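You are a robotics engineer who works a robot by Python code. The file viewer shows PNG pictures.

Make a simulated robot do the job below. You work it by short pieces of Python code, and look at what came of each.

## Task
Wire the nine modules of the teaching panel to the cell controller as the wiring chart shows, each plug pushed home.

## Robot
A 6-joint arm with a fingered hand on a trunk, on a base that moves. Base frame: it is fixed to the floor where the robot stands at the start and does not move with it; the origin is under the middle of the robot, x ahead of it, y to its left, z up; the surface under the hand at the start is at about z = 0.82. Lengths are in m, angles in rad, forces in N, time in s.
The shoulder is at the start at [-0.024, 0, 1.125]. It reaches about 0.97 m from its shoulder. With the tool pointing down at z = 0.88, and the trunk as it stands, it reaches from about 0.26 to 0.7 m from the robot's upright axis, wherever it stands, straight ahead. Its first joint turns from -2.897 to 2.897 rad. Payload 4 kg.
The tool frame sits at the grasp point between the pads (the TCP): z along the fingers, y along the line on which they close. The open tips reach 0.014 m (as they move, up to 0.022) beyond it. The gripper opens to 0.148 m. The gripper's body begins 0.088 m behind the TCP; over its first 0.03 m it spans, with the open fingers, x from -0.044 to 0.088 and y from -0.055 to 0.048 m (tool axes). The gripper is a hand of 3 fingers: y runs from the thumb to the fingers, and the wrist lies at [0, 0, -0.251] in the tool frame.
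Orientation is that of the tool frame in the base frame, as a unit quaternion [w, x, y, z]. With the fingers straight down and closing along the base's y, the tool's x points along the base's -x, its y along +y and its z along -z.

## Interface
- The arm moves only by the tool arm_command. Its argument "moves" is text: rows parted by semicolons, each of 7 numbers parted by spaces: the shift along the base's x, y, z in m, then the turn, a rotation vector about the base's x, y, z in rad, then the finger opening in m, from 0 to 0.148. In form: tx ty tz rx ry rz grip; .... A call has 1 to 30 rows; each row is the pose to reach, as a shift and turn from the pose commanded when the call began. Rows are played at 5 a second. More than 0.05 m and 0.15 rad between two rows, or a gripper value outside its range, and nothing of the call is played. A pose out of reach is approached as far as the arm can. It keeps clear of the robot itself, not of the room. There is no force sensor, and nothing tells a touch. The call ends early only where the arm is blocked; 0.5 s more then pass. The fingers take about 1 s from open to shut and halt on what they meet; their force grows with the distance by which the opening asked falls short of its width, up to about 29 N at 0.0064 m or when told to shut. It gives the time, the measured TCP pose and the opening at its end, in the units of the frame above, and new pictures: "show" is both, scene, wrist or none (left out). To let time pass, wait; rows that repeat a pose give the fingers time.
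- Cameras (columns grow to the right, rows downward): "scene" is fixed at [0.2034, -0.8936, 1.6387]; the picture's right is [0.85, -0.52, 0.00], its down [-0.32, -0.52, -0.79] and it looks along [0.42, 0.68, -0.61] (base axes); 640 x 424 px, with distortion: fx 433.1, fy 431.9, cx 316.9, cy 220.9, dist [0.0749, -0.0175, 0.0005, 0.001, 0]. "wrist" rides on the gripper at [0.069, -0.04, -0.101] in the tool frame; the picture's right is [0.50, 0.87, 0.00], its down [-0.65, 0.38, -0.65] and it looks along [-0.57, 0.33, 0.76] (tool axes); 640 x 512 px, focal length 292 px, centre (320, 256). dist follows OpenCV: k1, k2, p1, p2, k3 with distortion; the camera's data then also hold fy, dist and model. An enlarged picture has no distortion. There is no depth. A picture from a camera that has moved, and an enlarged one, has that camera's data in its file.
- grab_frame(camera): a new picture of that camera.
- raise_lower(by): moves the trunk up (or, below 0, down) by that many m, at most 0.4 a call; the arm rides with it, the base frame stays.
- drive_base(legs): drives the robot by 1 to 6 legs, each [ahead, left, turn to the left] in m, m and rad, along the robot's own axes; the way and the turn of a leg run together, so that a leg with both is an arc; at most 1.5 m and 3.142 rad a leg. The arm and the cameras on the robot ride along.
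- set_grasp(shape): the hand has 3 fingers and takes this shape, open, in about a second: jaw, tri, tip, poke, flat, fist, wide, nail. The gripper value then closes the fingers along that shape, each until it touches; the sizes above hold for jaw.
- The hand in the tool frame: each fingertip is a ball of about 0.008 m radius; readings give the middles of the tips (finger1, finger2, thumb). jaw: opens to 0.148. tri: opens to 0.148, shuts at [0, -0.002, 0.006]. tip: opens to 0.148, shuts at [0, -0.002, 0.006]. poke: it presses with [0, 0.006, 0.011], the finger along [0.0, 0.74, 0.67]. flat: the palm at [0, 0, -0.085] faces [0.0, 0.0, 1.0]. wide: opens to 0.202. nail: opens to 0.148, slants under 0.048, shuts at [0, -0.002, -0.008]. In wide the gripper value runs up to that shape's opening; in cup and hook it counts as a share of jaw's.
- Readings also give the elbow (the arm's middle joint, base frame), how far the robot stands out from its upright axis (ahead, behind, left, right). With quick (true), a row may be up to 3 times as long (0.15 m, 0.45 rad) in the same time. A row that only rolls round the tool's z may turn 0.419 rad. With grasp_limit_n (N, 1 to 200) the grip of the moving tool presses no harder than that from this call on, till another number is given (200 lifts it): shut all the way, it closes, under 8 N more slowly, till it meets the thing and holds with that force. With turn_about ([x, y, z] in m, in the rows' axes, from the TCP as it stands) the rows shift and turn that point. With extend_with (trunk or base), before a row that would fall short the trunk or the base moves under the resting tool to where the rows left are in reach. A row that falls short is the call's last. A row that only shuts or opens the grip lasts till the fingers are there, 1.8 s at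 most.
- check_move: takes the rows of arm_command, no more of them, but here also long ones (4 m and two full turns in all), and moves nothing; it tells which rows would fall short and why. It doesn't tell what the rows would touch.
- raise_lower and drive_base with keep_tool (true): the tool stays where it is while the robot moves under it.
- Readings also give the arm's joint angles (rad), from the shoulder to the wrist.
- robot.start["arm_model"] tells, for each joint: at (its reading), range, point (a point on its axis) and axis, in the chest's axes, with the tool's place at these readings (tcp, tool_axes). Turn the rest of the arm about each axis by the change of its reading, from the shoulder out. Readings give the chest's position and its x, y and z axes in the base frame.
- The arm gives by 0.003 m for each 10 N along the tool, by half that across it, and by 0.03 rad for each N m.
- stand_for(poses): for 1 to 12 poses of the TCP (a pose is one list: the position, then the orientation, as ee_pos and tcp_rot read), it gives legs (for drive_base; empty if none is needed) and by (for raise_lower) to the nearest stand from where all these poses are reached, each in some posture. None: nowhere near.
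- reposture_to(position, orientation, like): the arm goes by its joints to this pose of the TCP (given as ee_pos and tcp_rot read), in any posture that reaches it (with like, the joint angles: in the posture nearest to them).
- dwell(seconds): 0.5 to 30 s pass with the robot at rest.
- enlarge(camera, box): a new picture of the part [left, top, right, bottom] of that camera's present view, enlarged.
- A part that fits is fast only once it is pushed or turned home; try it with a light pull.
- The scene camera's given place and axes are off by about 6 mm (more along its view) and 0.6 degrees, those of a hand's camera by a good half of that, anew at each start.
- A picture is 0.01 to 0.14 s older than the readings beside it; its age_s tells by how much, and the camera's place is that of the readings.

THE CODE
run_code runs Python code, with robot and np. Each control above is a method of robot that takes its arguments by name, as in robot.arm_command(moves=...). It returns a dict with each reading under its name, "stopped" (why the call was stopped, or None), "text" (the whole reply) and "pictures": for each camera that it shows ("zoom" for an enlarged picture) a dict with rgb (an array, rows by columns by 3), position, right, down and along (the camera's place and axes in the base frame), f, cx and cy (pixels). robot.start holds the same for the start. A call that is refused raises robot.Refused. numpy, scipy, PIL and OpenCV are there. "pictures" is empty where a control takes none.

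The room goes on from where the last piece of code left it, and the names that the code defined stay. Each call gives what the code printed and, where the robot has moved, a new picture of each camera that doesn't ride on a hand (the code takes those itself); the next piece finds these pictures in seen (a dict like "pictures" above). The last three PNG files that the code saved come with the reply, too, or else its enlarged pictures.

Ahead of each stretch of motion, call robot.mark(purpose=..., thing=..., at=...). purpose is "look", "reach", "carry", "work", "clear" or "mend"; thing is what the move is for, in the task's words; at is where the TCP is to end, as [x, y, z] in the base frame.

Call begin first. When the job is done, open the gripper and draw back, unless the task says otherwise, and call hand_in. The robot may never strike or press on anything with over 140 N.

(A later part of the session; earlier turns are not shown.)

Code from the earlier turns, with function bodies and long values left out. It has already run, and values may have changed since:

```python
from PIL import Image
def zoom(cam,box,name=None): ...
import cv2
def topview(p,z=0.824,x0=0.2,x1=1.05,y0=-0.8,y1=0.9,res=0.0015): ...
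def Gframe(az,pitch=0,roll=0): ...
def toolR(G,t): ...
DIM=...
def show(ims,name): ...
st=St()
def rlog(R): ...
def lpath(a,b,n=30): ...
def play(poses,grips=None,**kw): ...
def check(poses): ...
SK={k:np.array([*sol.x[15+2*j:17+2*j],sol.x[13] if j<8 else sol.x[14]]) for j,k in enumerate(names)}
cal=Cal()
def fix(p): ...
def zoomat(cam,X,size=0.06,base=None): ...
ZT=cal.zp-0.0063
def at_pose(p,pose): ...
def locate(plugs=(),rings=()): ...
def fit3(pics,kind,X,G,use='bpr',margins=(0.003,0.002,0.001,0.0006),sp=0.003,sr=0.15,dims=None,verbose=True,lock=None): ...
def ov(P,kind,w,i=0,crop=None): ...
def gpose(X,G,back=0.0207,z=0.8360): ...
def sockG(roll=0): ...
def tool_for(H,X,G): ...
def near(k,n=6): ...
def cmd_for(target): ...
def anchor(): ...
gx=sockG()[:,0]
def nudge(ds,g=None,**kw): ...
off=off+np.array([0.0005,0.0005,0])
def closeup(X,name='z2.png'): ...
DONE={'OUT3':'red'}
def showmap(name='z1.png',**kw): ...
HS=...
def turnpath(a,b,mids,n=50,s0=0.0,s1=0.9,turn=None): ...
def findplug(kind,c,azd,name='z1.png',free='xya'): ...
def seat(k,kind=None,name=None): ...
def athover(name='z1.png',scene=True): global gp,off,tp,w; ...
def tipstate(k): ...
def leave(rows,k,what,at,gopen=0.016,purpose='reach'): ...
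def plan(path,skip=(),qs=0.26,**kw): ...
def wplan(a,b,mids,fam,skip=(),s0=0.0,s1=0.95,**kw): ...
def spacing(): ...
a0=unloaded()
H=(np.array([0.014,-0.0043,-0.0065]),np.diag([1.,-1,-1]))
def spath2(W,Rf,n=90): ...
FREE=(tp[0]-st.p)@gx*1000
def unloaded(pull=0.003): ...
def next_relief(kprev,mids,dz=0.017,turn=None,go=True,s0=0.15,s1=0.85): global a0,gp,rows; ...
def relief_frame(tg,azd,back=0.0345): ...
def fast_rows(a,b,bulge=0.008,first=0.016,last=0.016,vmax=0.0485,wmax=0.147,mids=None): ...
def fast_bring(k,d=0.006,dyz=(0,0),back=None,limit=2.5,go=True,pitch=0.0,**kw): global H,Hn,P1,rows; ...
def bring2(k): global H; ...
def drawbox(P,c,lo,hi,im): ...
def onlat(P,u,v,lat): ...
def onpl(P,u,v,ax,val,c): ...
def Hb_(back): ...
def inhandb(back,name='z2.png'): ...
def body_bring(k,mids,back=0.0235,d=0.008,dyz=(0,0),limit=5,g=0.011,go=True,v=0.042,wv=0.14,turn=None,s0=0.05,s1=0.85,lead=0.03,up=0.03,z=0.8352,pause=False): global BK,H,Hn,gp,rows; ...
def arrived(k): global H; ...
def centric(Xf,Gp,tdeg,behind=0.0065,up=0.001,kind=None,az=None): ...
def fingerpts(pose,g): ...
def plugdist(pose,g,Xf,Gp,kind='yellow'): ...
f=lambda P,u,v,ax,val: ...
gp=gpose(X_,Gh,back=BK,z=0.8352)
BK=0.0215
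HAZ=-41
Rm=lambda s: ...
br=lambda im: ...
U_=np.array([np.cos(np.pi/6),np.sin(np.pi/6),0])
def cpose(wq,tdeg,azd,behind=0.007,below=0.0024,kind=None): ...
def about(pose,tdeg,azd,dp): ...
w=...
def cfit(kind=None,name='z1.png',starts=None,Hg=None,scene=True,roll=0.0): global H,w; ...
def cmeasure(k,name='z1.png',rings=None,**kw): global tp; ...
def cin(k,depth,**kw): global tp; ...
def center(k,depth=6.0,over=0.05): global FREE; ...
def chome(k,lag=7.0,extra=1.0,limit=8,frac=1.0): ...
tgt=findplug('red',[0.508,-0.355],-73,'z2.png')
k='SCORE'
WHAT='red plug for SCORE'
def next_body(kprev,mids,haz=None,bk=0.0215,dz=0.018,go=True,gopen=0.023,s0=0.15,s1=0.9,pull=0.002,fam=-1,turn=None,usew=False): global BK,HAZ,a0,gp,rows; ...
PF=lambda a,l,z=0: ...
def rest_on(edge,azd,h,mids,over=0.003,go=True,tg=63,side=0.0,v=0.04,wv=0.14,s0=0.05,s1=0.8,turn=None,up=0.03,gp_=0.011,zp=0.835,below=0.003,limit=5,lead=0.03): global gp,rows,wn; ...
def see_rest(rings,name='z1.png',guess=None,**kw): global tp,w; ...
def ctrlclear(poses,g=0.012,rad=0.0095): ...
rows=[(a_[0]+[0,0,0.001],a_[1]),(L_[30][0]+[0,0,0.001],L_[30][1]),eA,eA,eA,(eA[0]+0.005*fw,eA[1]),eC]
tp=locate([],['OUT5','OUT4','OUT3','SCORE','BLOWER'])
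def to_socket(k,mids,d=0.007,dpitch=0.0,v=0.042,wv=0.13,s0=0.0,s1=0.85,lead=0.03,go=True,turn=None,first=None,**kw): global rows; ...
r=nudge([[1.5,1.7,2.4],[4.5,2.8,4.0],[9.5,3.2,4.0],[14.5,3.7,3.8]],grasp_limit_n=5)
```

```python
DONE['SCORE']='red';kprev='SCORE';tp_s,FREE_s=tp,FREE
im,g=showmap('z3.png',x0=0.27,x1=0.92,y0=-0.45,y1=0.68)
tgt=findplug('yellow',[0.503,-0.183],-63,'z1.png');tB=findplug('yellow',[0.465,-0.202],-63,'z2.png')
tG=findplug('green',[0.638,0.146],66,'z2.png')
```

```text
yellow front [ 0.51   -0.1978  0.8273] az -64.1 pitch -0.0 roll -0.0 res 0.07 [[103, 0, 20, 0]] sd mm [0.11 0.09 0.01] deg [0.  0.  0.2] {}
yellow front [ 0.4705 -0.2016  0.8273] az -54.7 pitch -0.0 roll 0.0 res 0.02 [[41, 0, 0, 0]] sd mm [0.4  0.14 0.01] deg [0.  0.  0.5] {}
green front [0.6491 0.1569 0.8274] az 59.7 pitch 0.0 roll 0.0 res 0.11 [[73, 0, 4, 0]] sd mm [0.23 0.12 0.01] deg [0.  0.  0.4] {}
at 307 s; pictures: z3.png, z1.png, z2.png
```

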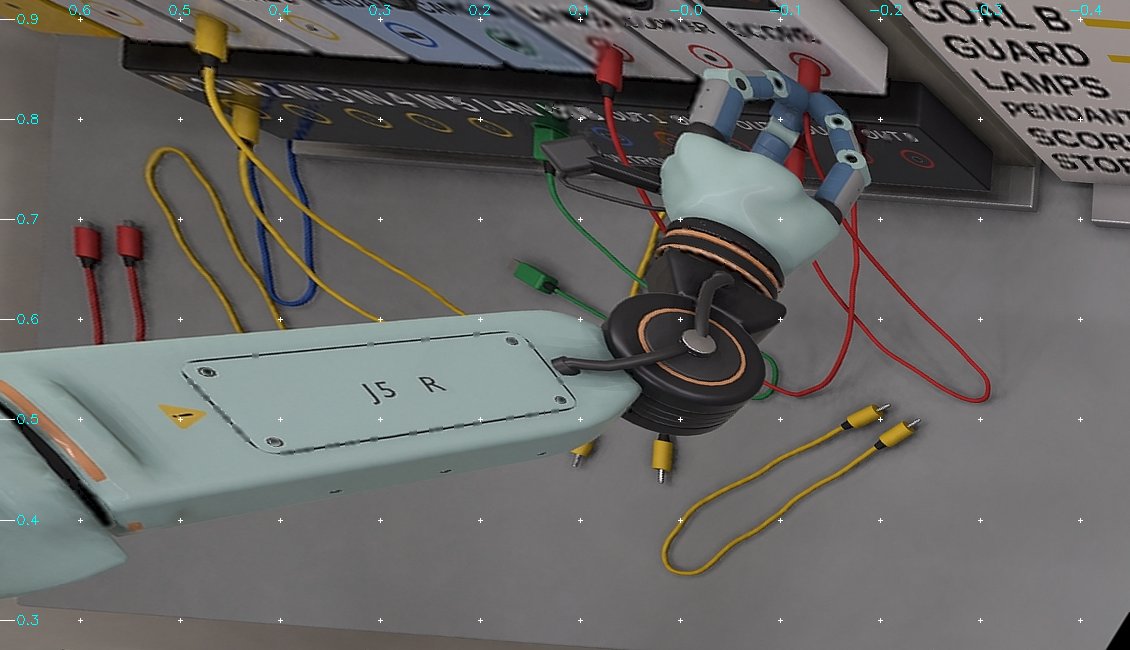

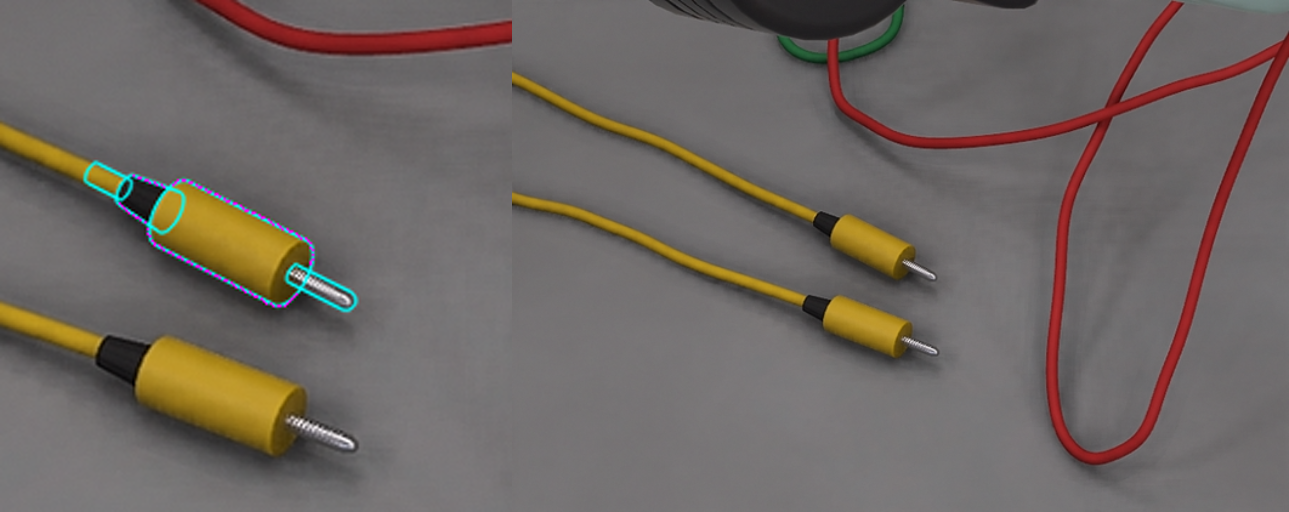

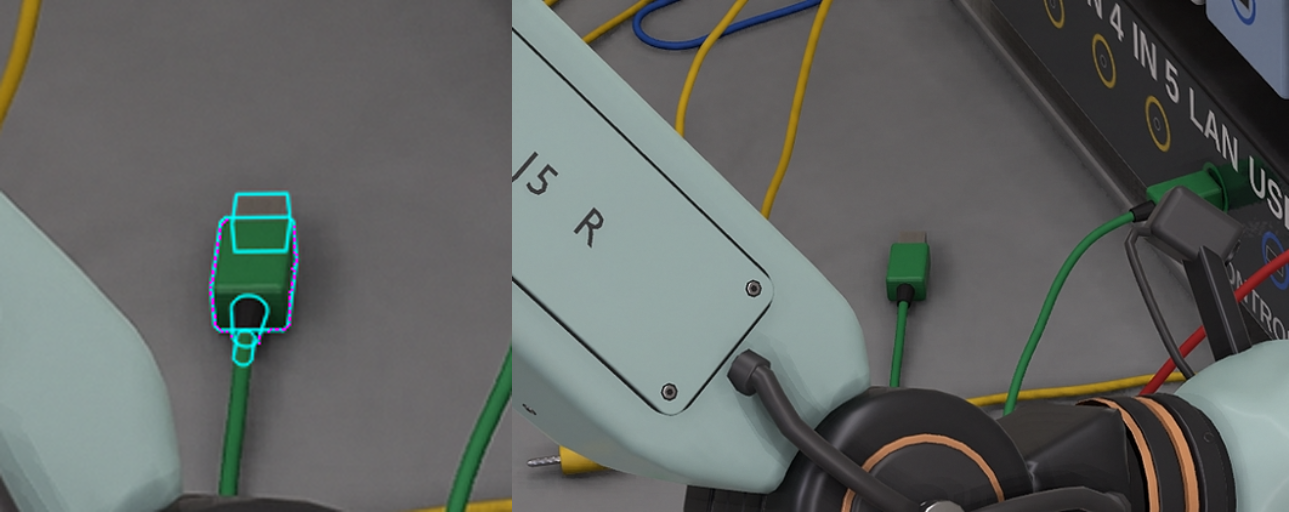

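```python
def foot(poses,c,g=0.02,half=0.11,name=None,res=0.0004):
    P=fix(zoomat('scene',np.array([c[0],c[1],ZT]),0.26));im,g_=topview(P,ZT+0.003,c[0]-half,c[0]+half,c[1]-half,c[1]+half,res);im=br(im).copy();x1,y1,_=g_
    px=lambda q:(int((y1-q[1])/res),int((x1-q[0])/res))
    for ps_ in poses:
        for F in fingerpts(ps_,g):
            for q in F[[0,2,4,7,9]]:
                h=(q[2]-ZT-0.0085)*1000
                if h<16: cv2.circle(im,px(q),int(0.0085/res),(0,255,255),1);cv2.putText(im,'%.0f'%h,(px(q)[0]-6,px(q)[1]+4),0,0.4,(255,255,255),1)
        for c_,r_,n_ in HS[-3:]:
            q=ps_[0]+ps_[1]@c_;cv2.circle(im,px(q),int(r_/res),(255,0,255),1);cv2.putText(im,'%.0f'%((q[2]-ZT-r_)*1000),px(q),0,0.4,(255,255,255),1)
    if name: Image.fromarray(im).save(name)
    return im
def bodypose(wq,haz,tdeg,behind=0.0206,zpair=0.0062):
    """commanded pose: closed pair 'behind' the body's front, pressed lightly on the table"""
    R=toolR(Gframe(np.radians(haz)),np.radians(tdeg));c=wq['X']-behind*Gframe(wq['a'])[:,0];c[2]=ZT+zpair
    return c-R@(-0.0072*U_+[0,0,0.0045]),R
tB=findplug('yellow',[0.487,-0.213],-57,'z2.png')
print(bodypose(tgt,-62,56)[0],gpose(*relief_frame(tgt,-62,0.0215),back=0.0215,z=0.835)[0])
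cg=tG['X']-0.0139*tG['G'][:,0]
def anvil_edge(tG,azd,shift=0.0):
    c=tG['X']-0.0139*tG['G'][:,0];d=Gframe(np.radians(azd))[:,0];c=c+shift*Gframe(np.radians(azd))[:,1];l=tG['G'].T@d
    s_=min(0.0139/max(1e-6,abs(l[0])),0.00825/max(1e-6,abs(l[1])));l0=tG['G'].T@(c-(tG['X']-0.0139*tG['G'][:,0]))
    ts=np.linspace(-0.03,0.03,601);ins=(np.abs(l0[0]+ts*l[0])<0.0139)&(np.abs(l0[1]+ts*l[1])<0.00825);print('supported length %.1f mm'%((ts[ins][-1]-ts[ins][0])*1000));return c+ts[ins][0]*d
ims=[foot([bodypose(tgt,-66,49,zpair=0.008)],(0.49,-0.17))]
for azd in(10,):
    e=anvil_edge(tG,azd);G1=Gframe(np.radians(azd));Xf=e+0.026*G1[:,0];Xf[2]=ZT+0.0194
    ims.append(foot([cpose(dict(X=Xf,G=G1),67,azd,behind=0.0075,below=0.004)],(0.59,0.14)))
show(ims,'z1.png')
```

```text
yellow front [ 0.4937 -0.2286  0.8273] az -57.1 pitch -0.0 roll 0.0 res 0.07 [[107, 0, 23, 0]] sd mm [0.1  0.09 0.01] deg [0.  0.  0.2] {}
[ 0.5012 -0.1795  0.8355] [ 0.5006 -0.1785  0.835 ]
supported length 21.6 mm
at 307 s; pictures: z2.png, z1.png
```

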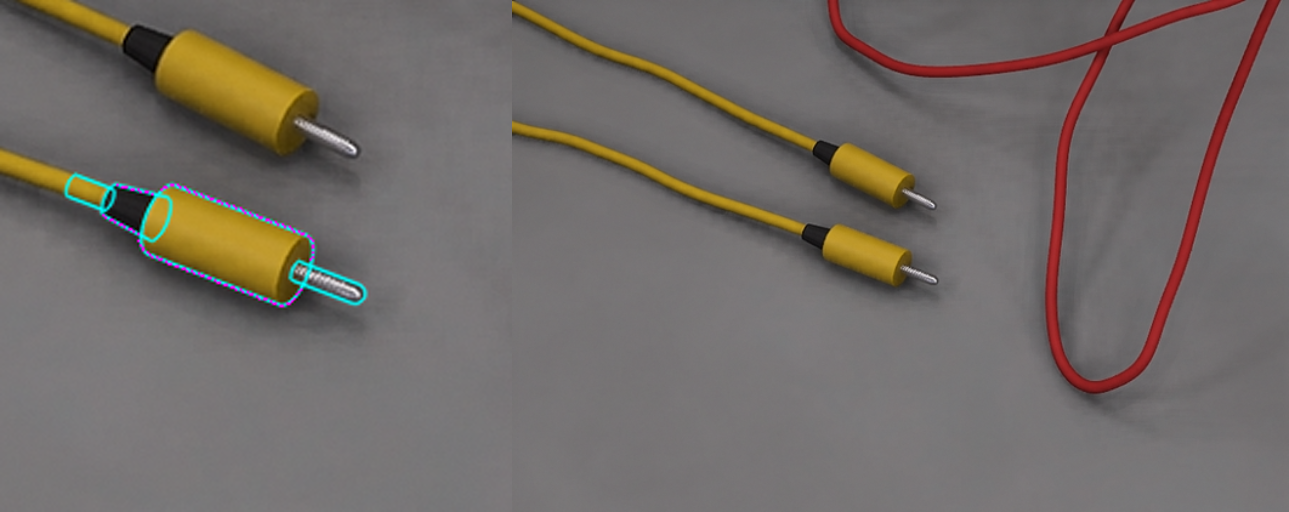

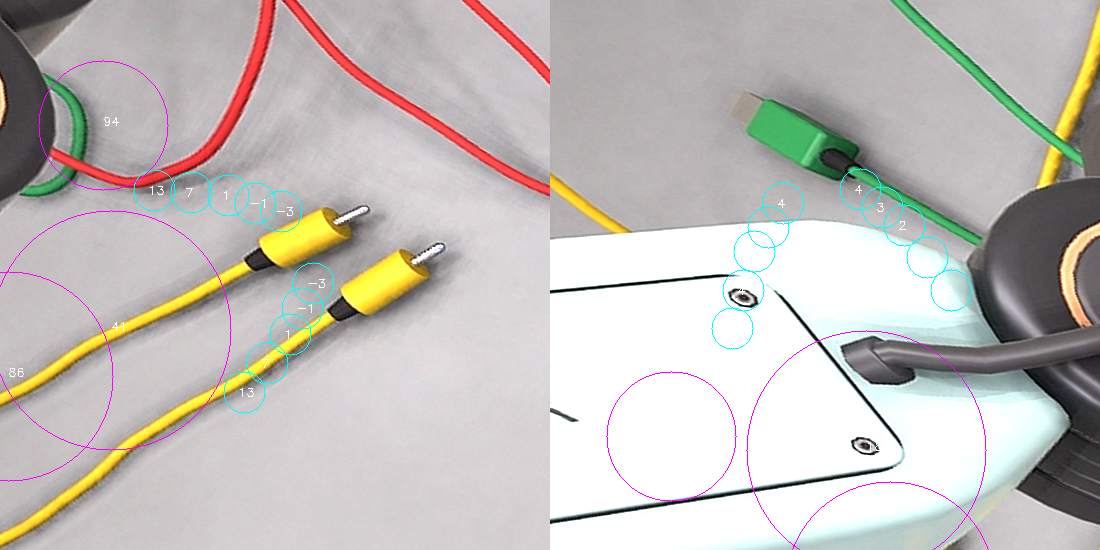

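```python
k='IN3';WHAT='yellow plug for IN 3';tp,FREE=tp_s,FREE_s
def next_body(kprev,mids,haz=None,tdeg=56,behind=0.0206,dz=0.018,go=True,gopen=0.023,s0=0.15,s1=0.9,pull=0.002,fam=-1,turn=None,usew=False,out=(0.11,0.04),drop=0.05):
    global gp,a0,rows,BK,HAZ,TP
    HAZ=np.degrees(tgt['a']) if haz is None else haz;BK=behind;TP=tdeg
    gp=bodypose(tgt,HAZ,TP,BK,0.0058);hov=(gp[0]+[0,0,dz],gp[1]);a0=unloaded(pull)
    M=[a0[0]-0.06*gx+[0,0,0.015],a0[0]-out[0]*gx+[0,0,out[1]]]+[np.array(m) for m in mids]+[hov[0]+[0,0,drop]]
    rows=wplan(a0,hov,M,fam,skip=[kprev],s0=0.1) if usew else plan(turnpath(a0,hov,M,s0=s0,s1=s1,turn=turn),skip=[kprev])
    c_=check([a0]+rows).split('\n')[0];print(c_)
    if not go or 'every row' not in c_: print([np.round(p_,3).tolist() for p_,_ in rows]);return
    leave(rows,kprev,WHAT,gp[0],gopen=gopen);im=seat(kprev);athover();show([im],'z2.png')
next_body(kprev,[(0.49,-0.2,1.0)],haz=-64,tdeg=48)
im,g=showmap('z3.png',x0=0.27,x1=0.85,y0=-0.35,y1=0.5)
```

```text
q start [32, 43, 0, 94, -46, -44, 89] end [2, 42, 0, 114, 78, -42, 38] min|q6| 37 limit margin 21 ikerr 0.0000
clear {'panel': (0.015, 'tips', 0.0), 'board': (0.055, 'tips', 0.0), 'table': (0.058, 'palm', 1.0)}
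13 rows
every row is in reach
t 307.8 stopped: None pos [ 0.6763 -0.2923  1.0108] err mm [0.1 0.2 0.5] deg [ 0.2  -0.08 -0.17] gap 0.0089 q [32, 42, 0, 94, -46, -44, 89]
t 311.7 stopped: None pos [ 0.5009 -0.1824  0.8522] err mm [-0.8 -1.8 -0.8] deg [0.2  0.11 0.02] gap 0.0237 q [2, 42, 0, 114, 78, -42, 38]
SCORE front gap mm -0.05 [108, 0, 5, 0]
yellow front [ 0.5096 -0.198   0.8273] az -64.4 pitch 0.0 roll 0.0 res 0.02 [[103, 0, 23, 0]] sd mm [0.08 0.07 0.01] deg [0.  0.  0.2] {}
yellow front [ 0.51   -0.1977  0.8273] az -64.1 pitch -0.0 roll -0.0 res 0.09 [[91, 0, 10, 0]] sd mm [0.11 0.11 0.01] deg [0.  0.  0.3] {}
yellow front [ 0.51   -0.1977  0.8273] az -64.4 pitch 0.0 roll 0.0 res 0.02 [[103, 0, 23, 0]] sd mm [0.09 0.07 0.01] deg [0.  0.  0.2] {}
true-cmd [-0.4 -0.8 -0.6]
tips rel plug mm [[-0.5, -0.1, 35.4], [-20.7, -17.8, 13.3], [-20.7, 16.3, 14.4]]
at 312 s; pictures: scene, z1.png, z2.png, z3.png
```

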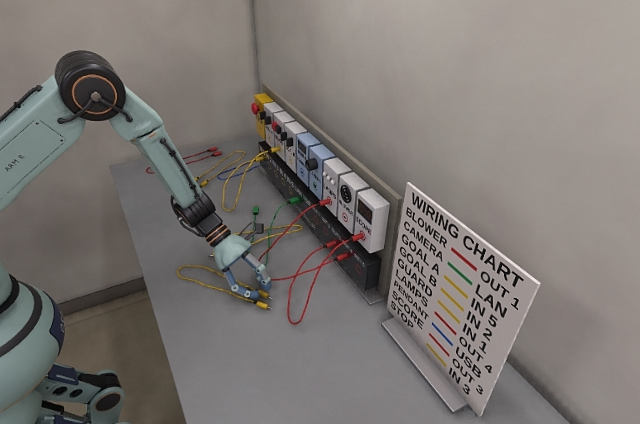

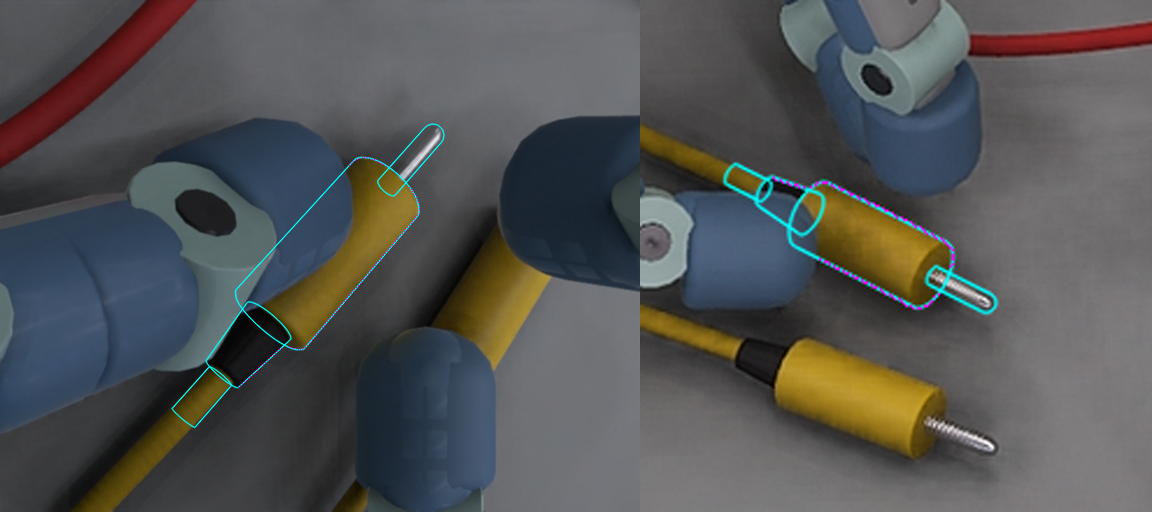

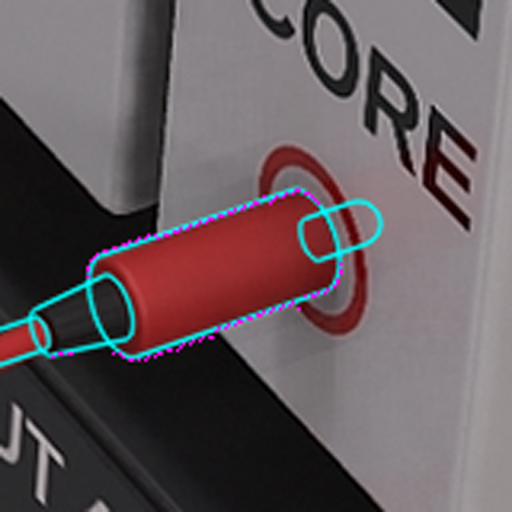

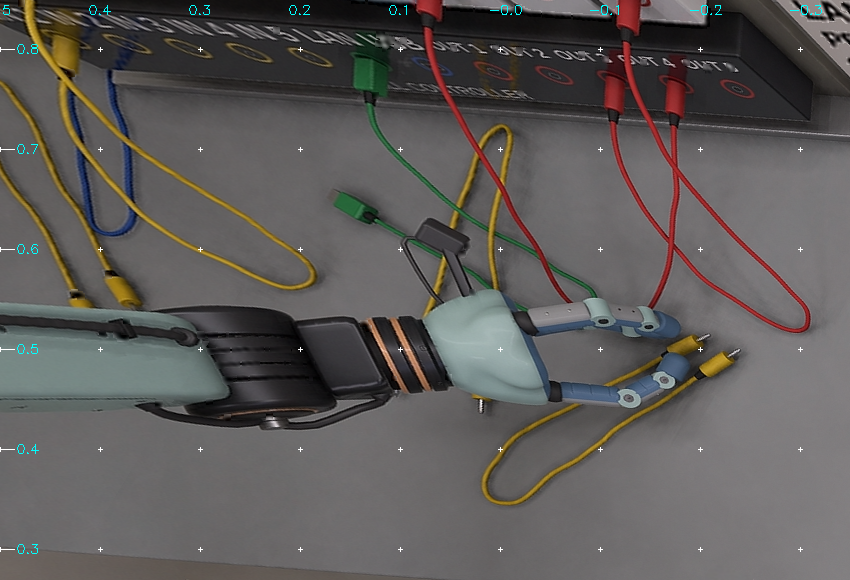

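```python
def lay_on(edge,azd,h,mids,over=0.0025,go=True,side=0.0,v=0.042,wv=0.14,s0=0.05,s1=0.85,turn=None,up=0.04,gp_=0.011,limit=3.5,lead=0.035,high=0.012,t1=None,zp=0.0058):
    """pinch the plug's body and lay it on a raised surface (h high, rear edge at 'edge'); keeps hold"""
    global rows,wn,gp,EDGE
    kind=tgt['kind'];L=DIM[kind]['L'];rad=DIM[kind].get('r') or DIM[kind]['h']/2
    p0,R0=bodypose(w,HAZ,TP,BK,zp);p0=p0+off;G1=Gframe(np.radians(azd));Xf=np.array(edge)+(L-over)*G1[:,0];Xf[2]=ZT+h+rad;wn=dict(X=Xf,G=G1,a=np.radians(azd));EDGE=np.array(edge)
    p1,R1=bodypose(wn,azd,t1 or TP,BK,0.0075+h)
    a=(p0+[0,0,0.007],R0);b=(p1-0.005*G1[:,0]+side*G1[:,1]+[0,0,0.005],R1)
    path=turnpath(a,b,[a[0]+[0,0,up]]+[np.array(m) for m in mids]+[b[0]-lead*G1[:,0]+side*G1[:,1]+[0,0,high]],s0=s0,s1=s1,turn=turn,n=60)
    rows=[a]+plan(path,v=v,w=wv)+[(p1,R1)]
    c_=check([(p0,R0)]+rows).split('\n')[0];print(c_,p0,p1)
    if not go or 'every row' not in c_: print([np.round(p_,3).tolist() for p_,_ in rows]);return
    g0=st.g;robot.mark(purpose='reach',thing=WHAT,at=[float(x) for x in p0])
    play([(p0+[0,0,z_],R0) for z_ in(min(0.009,st.p[2]-p0[2]-0.002),0.003,0,0,0,0)],[g0,g0,g0-0.003]+[gp_]*3,grasp_limit_n=limit);print(st.r['fingertips'],'spacing %.1f'%spacing())
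    if not(23<spacing()<33): print('PINCH DOUBTFUL');return
    robot.mark(purpose='carry',thing=WHAT+': rest it with its tail free to regrip',at=[float(x) for x in p1])
    play(rows,[gp_]*len(rows));print(st.r['fingertips'],'spacing %.1f'%spacing());return True
e=anvil_edge(tG,0,0.002)
lay_on(e,0,0.013,[(0.48,-0.12,0.92),(0.45,0.05,0.92),(0.52,0.135,0.89)],go=False)
```

```text
supported length 19.0 mm
q start [2, 43, 0, 113, 78, -42, 39] end [-17, 45, 0, 103, 32, -27, 40] min|q6| 27 limit margin 17 ikerr 0.0000
clear {'table': (0.047, 'palm', 0.0)}
12 rows
every row is in reach [ 0.5022 -0.1797  0.835 ] [0.6402 0.1469 0.8497]
[[0.502, -0.18, 0.842], [0.5, -0.173, 0.861], [0.493, -0.142, 0.884], [0.488, -0.103, 0.896], [0.487, -0.062, 0.901], [0.489, -0.021, 0.903], [0.497, 0.019, 0.902], [0.511, 0.057, 0.897], [0.531, 0.092, 0.89], [0.559, 0.12, 0.88], [0.593, 0.139, 0.869], [0.624, 0.146, 0.859], [0.635, 0.147, 0.855], [0.64, 0.147, 0.85]]
at 312 s; pictures: scene
```

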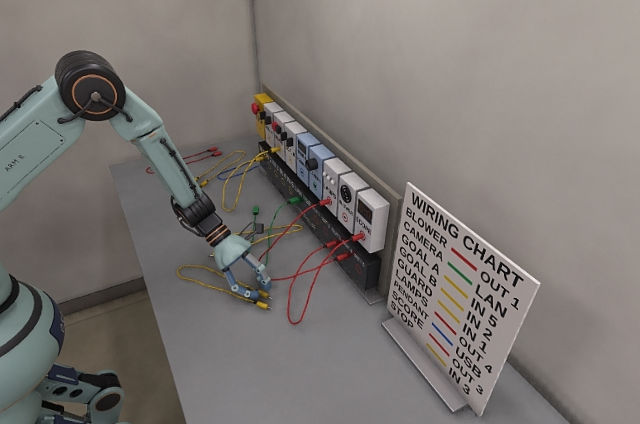

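```python
def see_anvil(name='z2.png',margins=(0.004,0.003,0.0015,0.001)):
    global tG
    c=tG['X']-0.0139*tG['G'][:,0];Pw=at_pose(zoomat('wrist',c,0.07),tp);Ps=fix(zoomat('scene',c))
    f_=fit3([Pw,Ps],'green',tG['X'],tG['G'],use='br',margins=margins,lock=[2,3,4],sp=0.003,sr=0.08)
    show([br(ov(Pw,'green',f_,0)),br(ov(Ps,'green',f_,1,110))],name);c=f_['X']-0.0139*f_['G'][:,0]
    print('plug front/shoulder rel anvil centre',[np.round((w['X']-s_*w['G'][:,0]-c)@f_['G']*1000,1) for s_ in(0,DIM[tgt['kind']]['L'])]);return f_
if lay_on(e,0,0.013,[(0.48,-0.12,0.92),(0.45,0.05,0.92),(0.52,0.135,0.89)]):
    see_rest(near('IN5',6),starts=[(0,0),(6,0),(0,10),(0,-10),(-6,0)]);f_=see_anvil()
```

```text
q start [2, 43, 0, 113, 78, -42, 39] end [-17, 45, 0, 103, 32, -27, 40] min|q6| 27 limit margin 17 ikerr 0.0000
clear {'table': (0.047, 'palm', 0.0)}
12 rows
every row is in reach [ 0.5022 -0.1797  0.835 ] [0.6402 0.1469 0.8497]
t 313.7 stopped: None pos [ 0.5018 -0.18    0.8356] err mm [-0.4 -0.3  0.6] deg [ 0.17 -0.12 -0.01] gap 0.0169 q [2, 44, 0, 113, 77, -42, 40]
[[0.0107, 0.0056, 0.0047], [-0.0124, 0.009, 0.005], [0.0, -0.0132, 0.0042]] spacing 25.4
t 316.9 stopped: None pos [0.6391 0.1477 0.8501] err mm [-1.1  0.8  0.4] deg [ 0.17 -0.1   0.04] gap 0.0152 q [-17, 46, 0, 103, 32, -27, 41]
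[[0.0084, 0.0042, 0.0037], [-0.0112, 0.009, 0.0049], [0.0, -0.0132, 0.0042]] spacing 24.9
true [0.6397 0.1471 0.851 ] true-cmd mm [-0.46  0.23  1.32] [ 0.02 -0.09  0.04] 4
scores [123, 123, 122, 122, 122] front [0.6612 0.1467 0.8402] az 3.2 pitch 0.3 roll 0.2 shoulder in panel frame [-113.9  121.5   19.2]
tips rel plug mm [[-12.3, 1.7, 15.4], [-22.0, -11.8, 3.9], [-22.1, 13.1, 3.2]]
green front [0.6491 0.1562 0.8274] az 59.1 pitch 0.0 roll 0.0 res 0.12 [[28, 0, 14, 0], [16, 0, 3, 0]] sd mm [0.28 0.28 0.01] deg [0.  0.  0.6] {}
plug front/shoulder rel anvil centre [array([ 12. , -15.3,  12.8]), array([-3.8,  7.9, 12.7])]
at 317 s; pictures: scene, z1.png, z2.png
```

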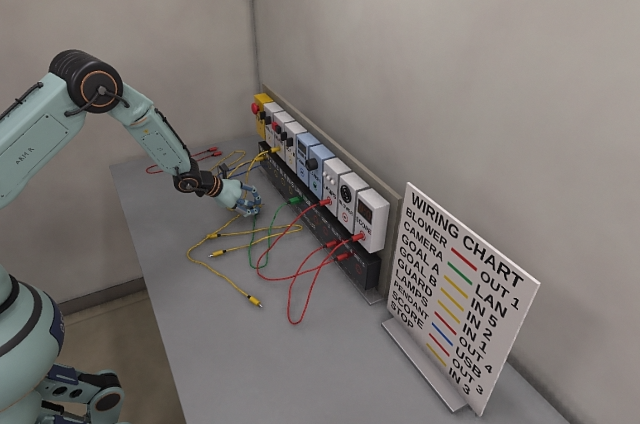

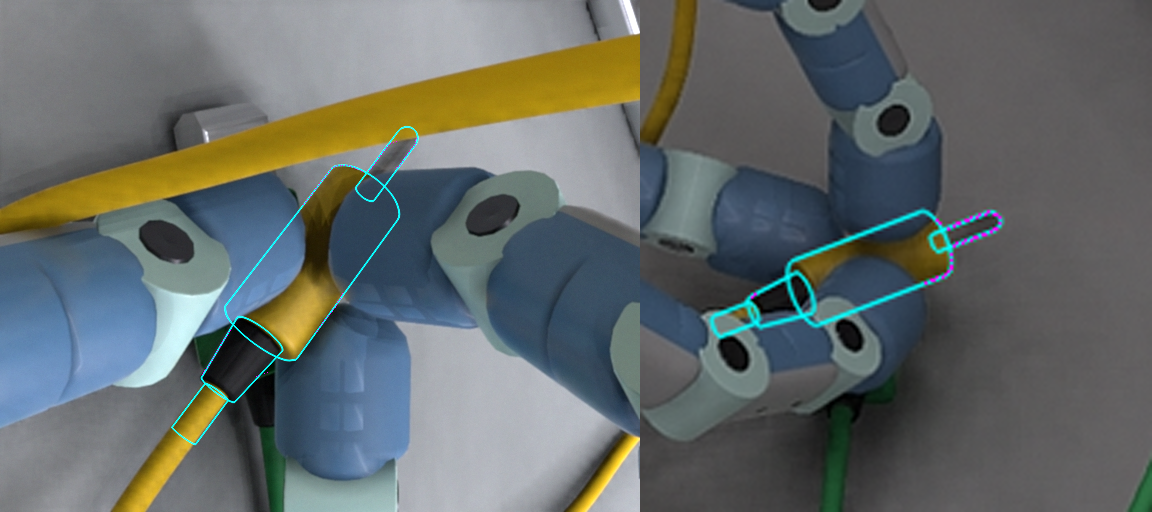

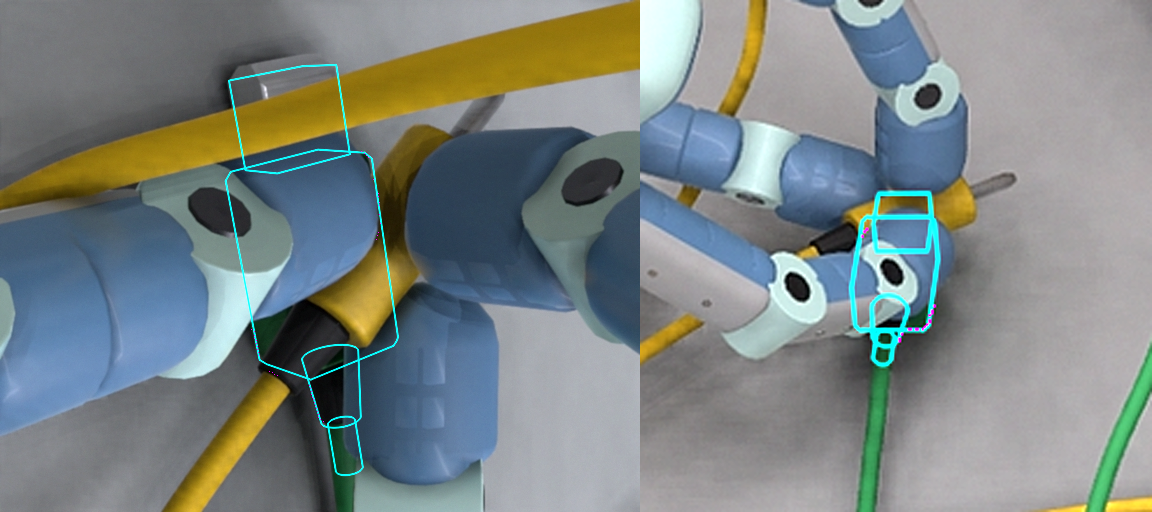

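```python
def let_go(shift,azd,tg=67,below=0.004,behind=0.0075,gend=0.0185,gopen=0.029):
    global wn
    kind=tgt['kind'];anchor();shift=np.array(shift,float);a_=(st.p+shift,st.R.copy());G1=Gframe(w['a']);Xf=w['X']-DIM[kind]['L']*w['G'][:,0]+DIM[kind]['L']*G1[:,0]+shift*[1,1,0]
    wn=dict(X=Xf,G=G1,a=w['a']);e_=cmd_for(cpose(wn,tg,azd,below=below,behind=behind));L_=lpath(a_,e_,101);d_=e_[0]-a_[0];u_=np.array([0,0,1.])
    pre=[(st.p+shift*0.6+0.001*u_,st.R.copy()),a_] if np.linalg.norm(shift)>0.0012 else []
    rows=pre+[(a_[0]+0.0005*u_,a_[1]),(a_[0]+0.001*u_,L_[5][1]),(a_[0]+d_*[0.4,0.4,0]+0.001*u_,L_[35][1]),(a_[0]+d_*[0.95,0.95,0.25],L_[70][1]),e_,e_]
    c_=check(rows).split('\n')[0]
    if 'every row' not in c_: print(c_);return
    robot.mark(purpose='reach',thing=WHAT+': regrip at its strain relief',at=[float(x) for x in e_[0]])
    r=play(rows,[st.g]*len(pre)+[gopen,gopen,gopen,0.026,0.022,gend]);print(r['fingertips']);return True
tG=dict(f_,kind='green')
if let_go(-0.004*Gframe(w['a'])[:,0],-8): see_rest(near('IN5',6));f_=see_anvil()
```

```text
t 320.3 stopped: None pos [0.6179 0.1457 0.8438] err mm [-1.8  1.1  1.1] deg [-0.07 -0.08  0.28] gap 0.018 q [-22, 54, 0, 108, 34, -59, 51]
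[[0.0142, 0.0085, 0.0069], [-0.0143, 0.0086, 0.0061], [0.0002, -0.0173, 0.0056]]
true [0.6193 0.1452 0.8443] true-cmd mm [-0.42  0.61  1.52] [-0.03 -0.12  0.28] 4
scores [210, 210, 210, 210, 209] front [0.6515 0.1552 0.8417] az 24.3 pitch 4.8 roll -0.9 shoulder in panel frame [-121.   119.6   18.5]
tips rel plug mm [[-21.4, -3.1, 16.9], [-39.6, -9.5, -4.1], [-24.4, 16.0, -5.2]]
green front [0.6467 0.1597 0.8274] az 62.7 pitch 0.0 roll 0.0 res 0.16 [[23, 0, 14, 0], [40, 0, 3, 0]] sd mm [0.11 0.12 0.01] deg [0.  0.  0.5] {}
plug front/shoulder rel anvil centre [array([12.1, -6.3, 14.3]), array([-9.7, 11. , 12. ])]
at 322 s; pictures: scene, z1.png, z2.png
```

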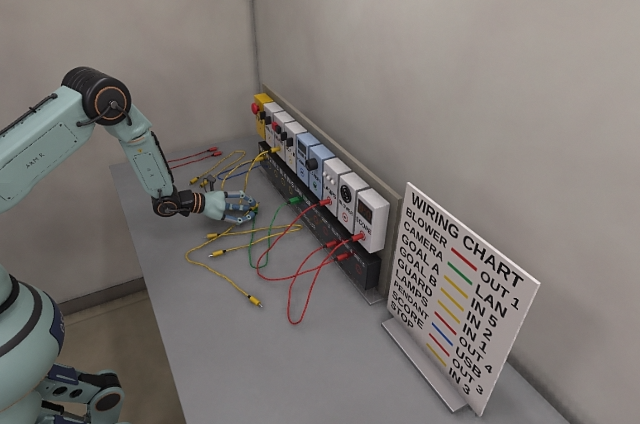

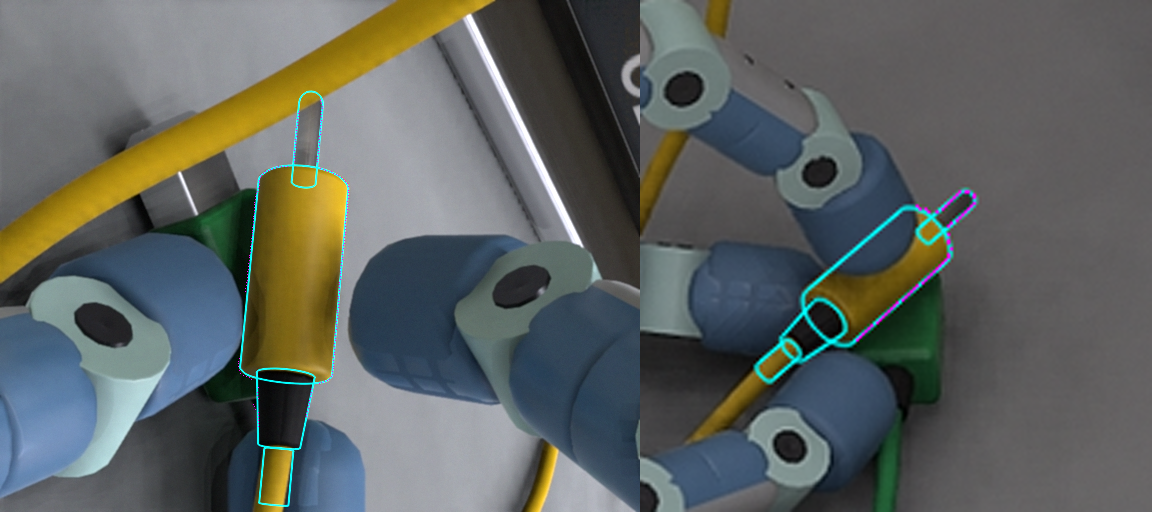

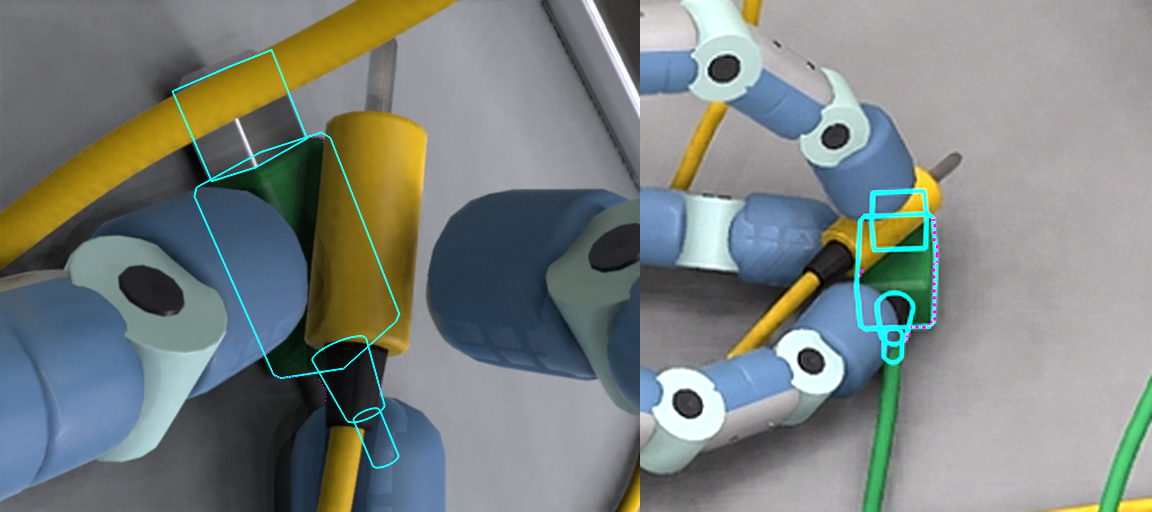

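```python
def grip_lift(azd,tg=67,below=0.0035,behind=0.0072,t_end=80,az_end=None,dp=(0,0,0.035),gpre=0.0155,rings=None,starts=None):
    global tp
    anchor();e_=cmd_for(cpose(w,tg,azd,below=below,behind=behind));a_=(st.p.copy(),st.R.copy());n=int(np.ceil(max(np.linalg.norm(rlog(e_[1]@a_[1].T))/0.125,np.linalg.norm(e_[0]-a_[0])/0.004,1)))
    L_=lpath(a_,e_,n+1)[1:];print('adjust',np.round((e_[0]-a_[0])*1000,1),n,'rows');az_end=azd if az_end is None else az_end;dp=np.array(dp,float)
    robot.mark(purpose='reach',thing=WHAT+': grip its strain relief',at=[float(x) for x in e_[0]])
    r=play(L_+[e_]*3,[st.g]*(n-1)+[min(st.g,gpre)]+[0.004]*3,grasp_limit_n=5);print(r['fingertips'],'spacing %.1f'%spacing())
    robot.mark(purpose='carry',thing=WHAT,at=[float(x) for x in SK[k]-0.045*gx])
    r=play([about(e_,tg+(t_end-tg)*s_,azd+(az_end-azd)*s_,dp*[s_*s_,s_*s_,z_]) for s_,z_ in((0.2,0.14),(0.58,0.45),(1,1))]);print(r['fingertips'],'spacing %.1f'%spacing())
    tp=locate([],rings or near(k,8));s_=cfit(starts=starts or [(0,0),(8,0),(15,0),(8,8),(8,-8)]);closeup(w['X']-0.02*w['G'][:,0]);return s_
tG=dict(f_,kind='green')
grip_lift(12,t_end=78,az_end=5,dp=(-0.012,-0.003,0.035),rings=near('IN5',6))
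```

```text
adjust [-2.3 -5.  -0.9] 3 rows
t 323.8 stopped: None pos [0.6169 0.1401 0.8436] err mm [-0.5  0.5  1.8] deg [ 0.1   0.02 -0.08] gap 0.0088 q [-12, 53, 0, 112, 1, -59, 58]
[[0.0098, 0.0046, 0.0044], [-0.0092, 0.0051, 0.0051], [0.0005, -0.011, 0.0045]] spacing 18.8
t 325.1 stopped: None pos [0.6034 0.1365 0.8771] err mm [-1.6 -0.7  1.3] deg [ 0.06  0.24 -0.11] gap 0.008 q [-16, 54, 0, 116, 12, -75, 57]
[[0.0072, 0.0037, 0.0045], [-0.0072, 0.0045, 0.0046], [-0.0001, -0.0099, 0.0047]] spacing 16.1
true [0.6045 0.1365 0.8774] true-cmd mm [-0.54 -0.72  1.6 ] [-0.14  0.21 -0.14] 4
scores [122, 121, 120, 119, 118] in hand: pitch up 3.7 yaw 2.3 world az 7.1 pitch -8.5 [[62, 14, 0, 0], [54, 25, 0, 0]] sd [0.18 0.06 0.05]
tips rel plug mm [[-34.8, 0.9, 8.3], [-35.8, -6.9, -3.8], [-35.1, 9.1, -4.8]]
at 325 s; pictures: scene, z1.png, z2.png
```

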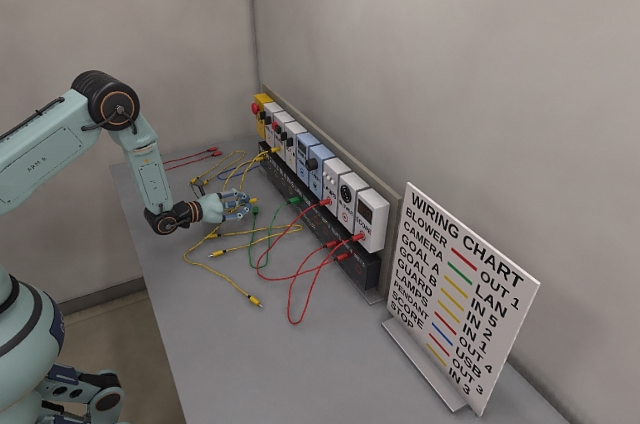

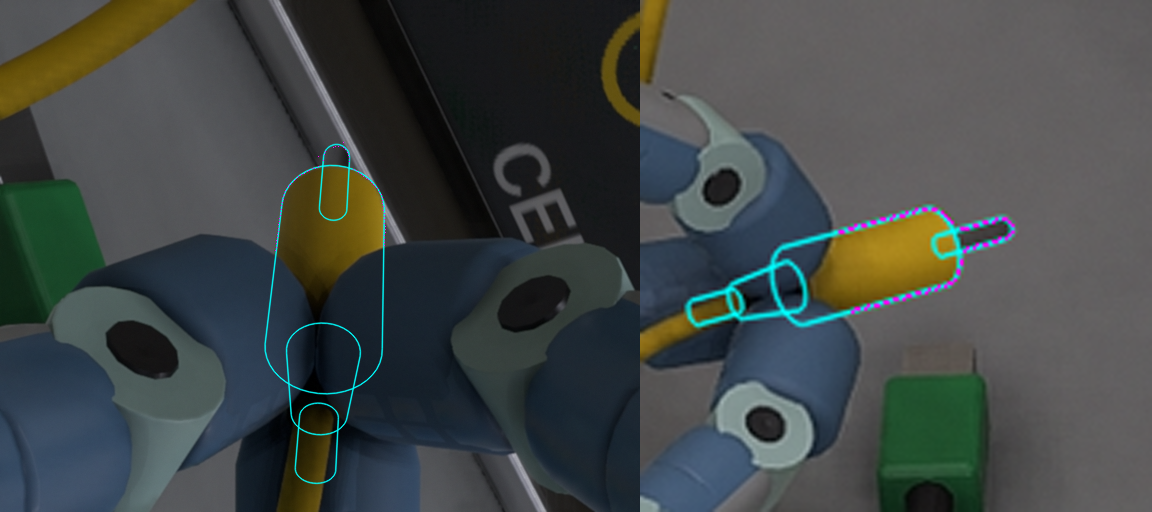

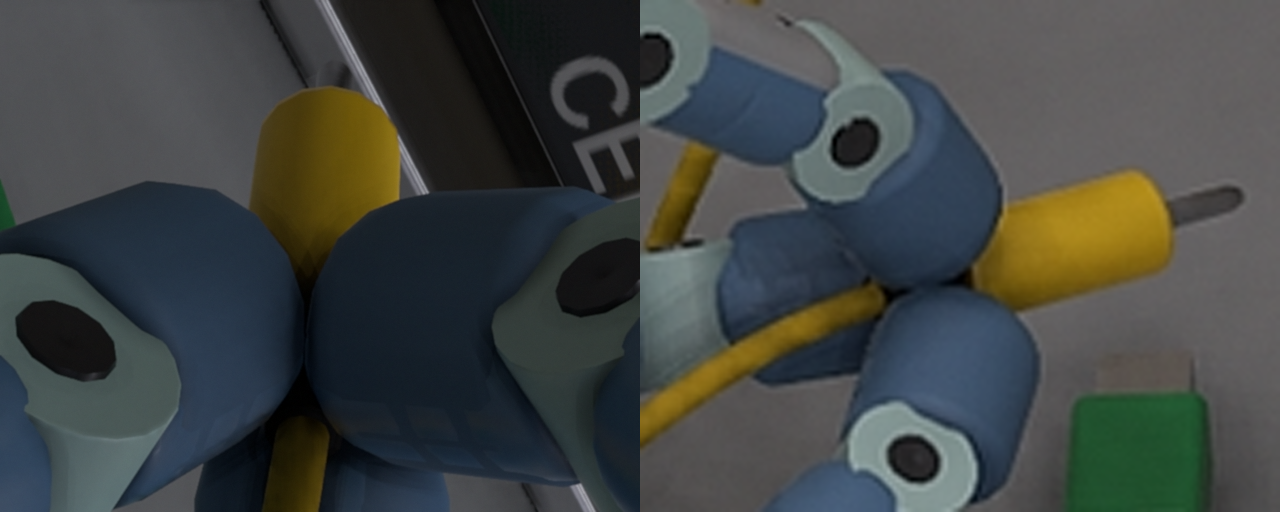

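```python
to_socket(k,[(0.55,0.135,0.93),(0.52,0.19,1.01),(0.56,0.29,0.96),(0.63,0.235,0.90)],go=False,lead=0.02)
print([np.round(p_,3).tolist() for p_,_ in rows])
p=robot.grab_frame(camera='wrist')['pictures']['wrist'];Image.fromarray(p['rgb']).save('z1.png');zoom('scene',[170,130,310,222],'z2.png')
```

```text
q start [-16, 54, 0, 116, 11, -75, 57] end [-26, 63, 0, 88, 35, -70, 45] min|q6| 70 limit margin 21 ikerr 0.0000
clear {'panel': (0.036, 'tips', 1.0), 'table': (0.025, 'wrist', 1.0)}
9 rows
every row is in reach pin to face [103. 125. 141. 138. 113.  81.  47.  18.   7.]
[[0.592, 0.138, 0.89], [0.57, 0.149, 0.919], [0.556, 0.174, 0.945], [0.56, 0.209, 0.955], [0.587, 0.232, 0.942], [0.619, 0.236, 0.922], [0.653, 0.228, 0.904], [0.681, 0.219, 0.895], [0.693, 0.217, 0.895]]
at 325 s; pictures: scene, z1.png, z2.png
```

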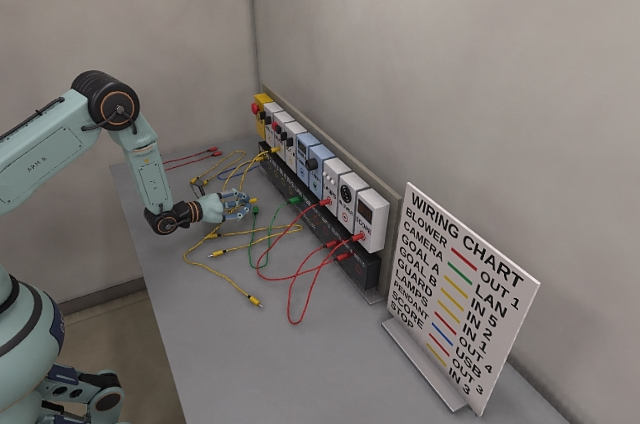

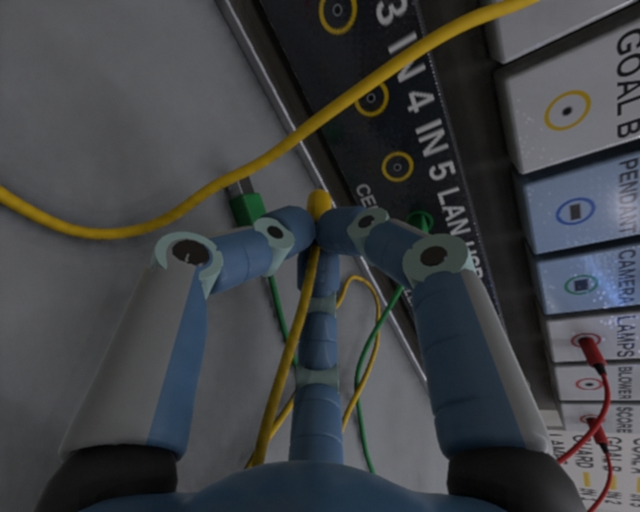

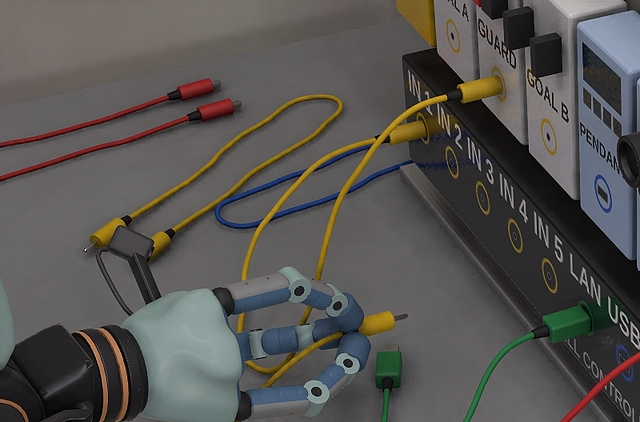

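```python
to_socket(k,[(0.55,0.135,0.93),(0.53,0.19,1.0),(0.56,0.29,0.96),(0.63,0.235,0.90)],lead=0.02)
```

```text
q start [-16, 54, 0, 116, 11, -75, 57] end [-26, 63, 0, 88, 35, -70, 45] min|q6| 70 limit margin 22 ikerr 0.0000
clear {'panel': (0.036, 'tips', 1.0), 'table': (0.025, 'wrist', 1.0)}
9 rows
every row is in reach pin to face [102. 124. 138. 135. 111.  79.  46.  18.   7.]
t 327.5 stopped: None pos [0.6918 0.2169 0.8952] err mm [-0.9 -0.1  0.6] deg [-0.18  0.19 -0.09] gap 0.004 q [-26, 63, 0, 88, 35, -70, 45]
[[0.0068, 0.0042, 0.0053], [-0.0101, 0.0056, 0.0059], [-0.0004, -0.0091, 0.0058]] spacing 17.6
true [0.6938 0.217  0.8953] true-cmd mm [1.11 0.03 0.73] [-0.23  0.2  -0.17] 5
scores [74, 74, 73, 72, 72, 71] in hand: pitch up 4.9 yaw 3.2 world az -3.3 pitch 1.2 [[58, 15, 0, 0], [62, 29, 0, 0]] sd [0.15 0.09 0.07]
tips rel plug mm [[-35.7, 0.3, 8.6], [-36.8, -9.3, -5.3], [-35.8, 8.2, -4.2]]
TIP rel socket mm [-3.59  1.63 -0.31] front gap 17.28 roll,pitch(down+),yaw [-0.2 -1.2  0.9] [-49.3   0.9  -1.3]
at 327 s; pictures: scene, z1.png, z2.png
```

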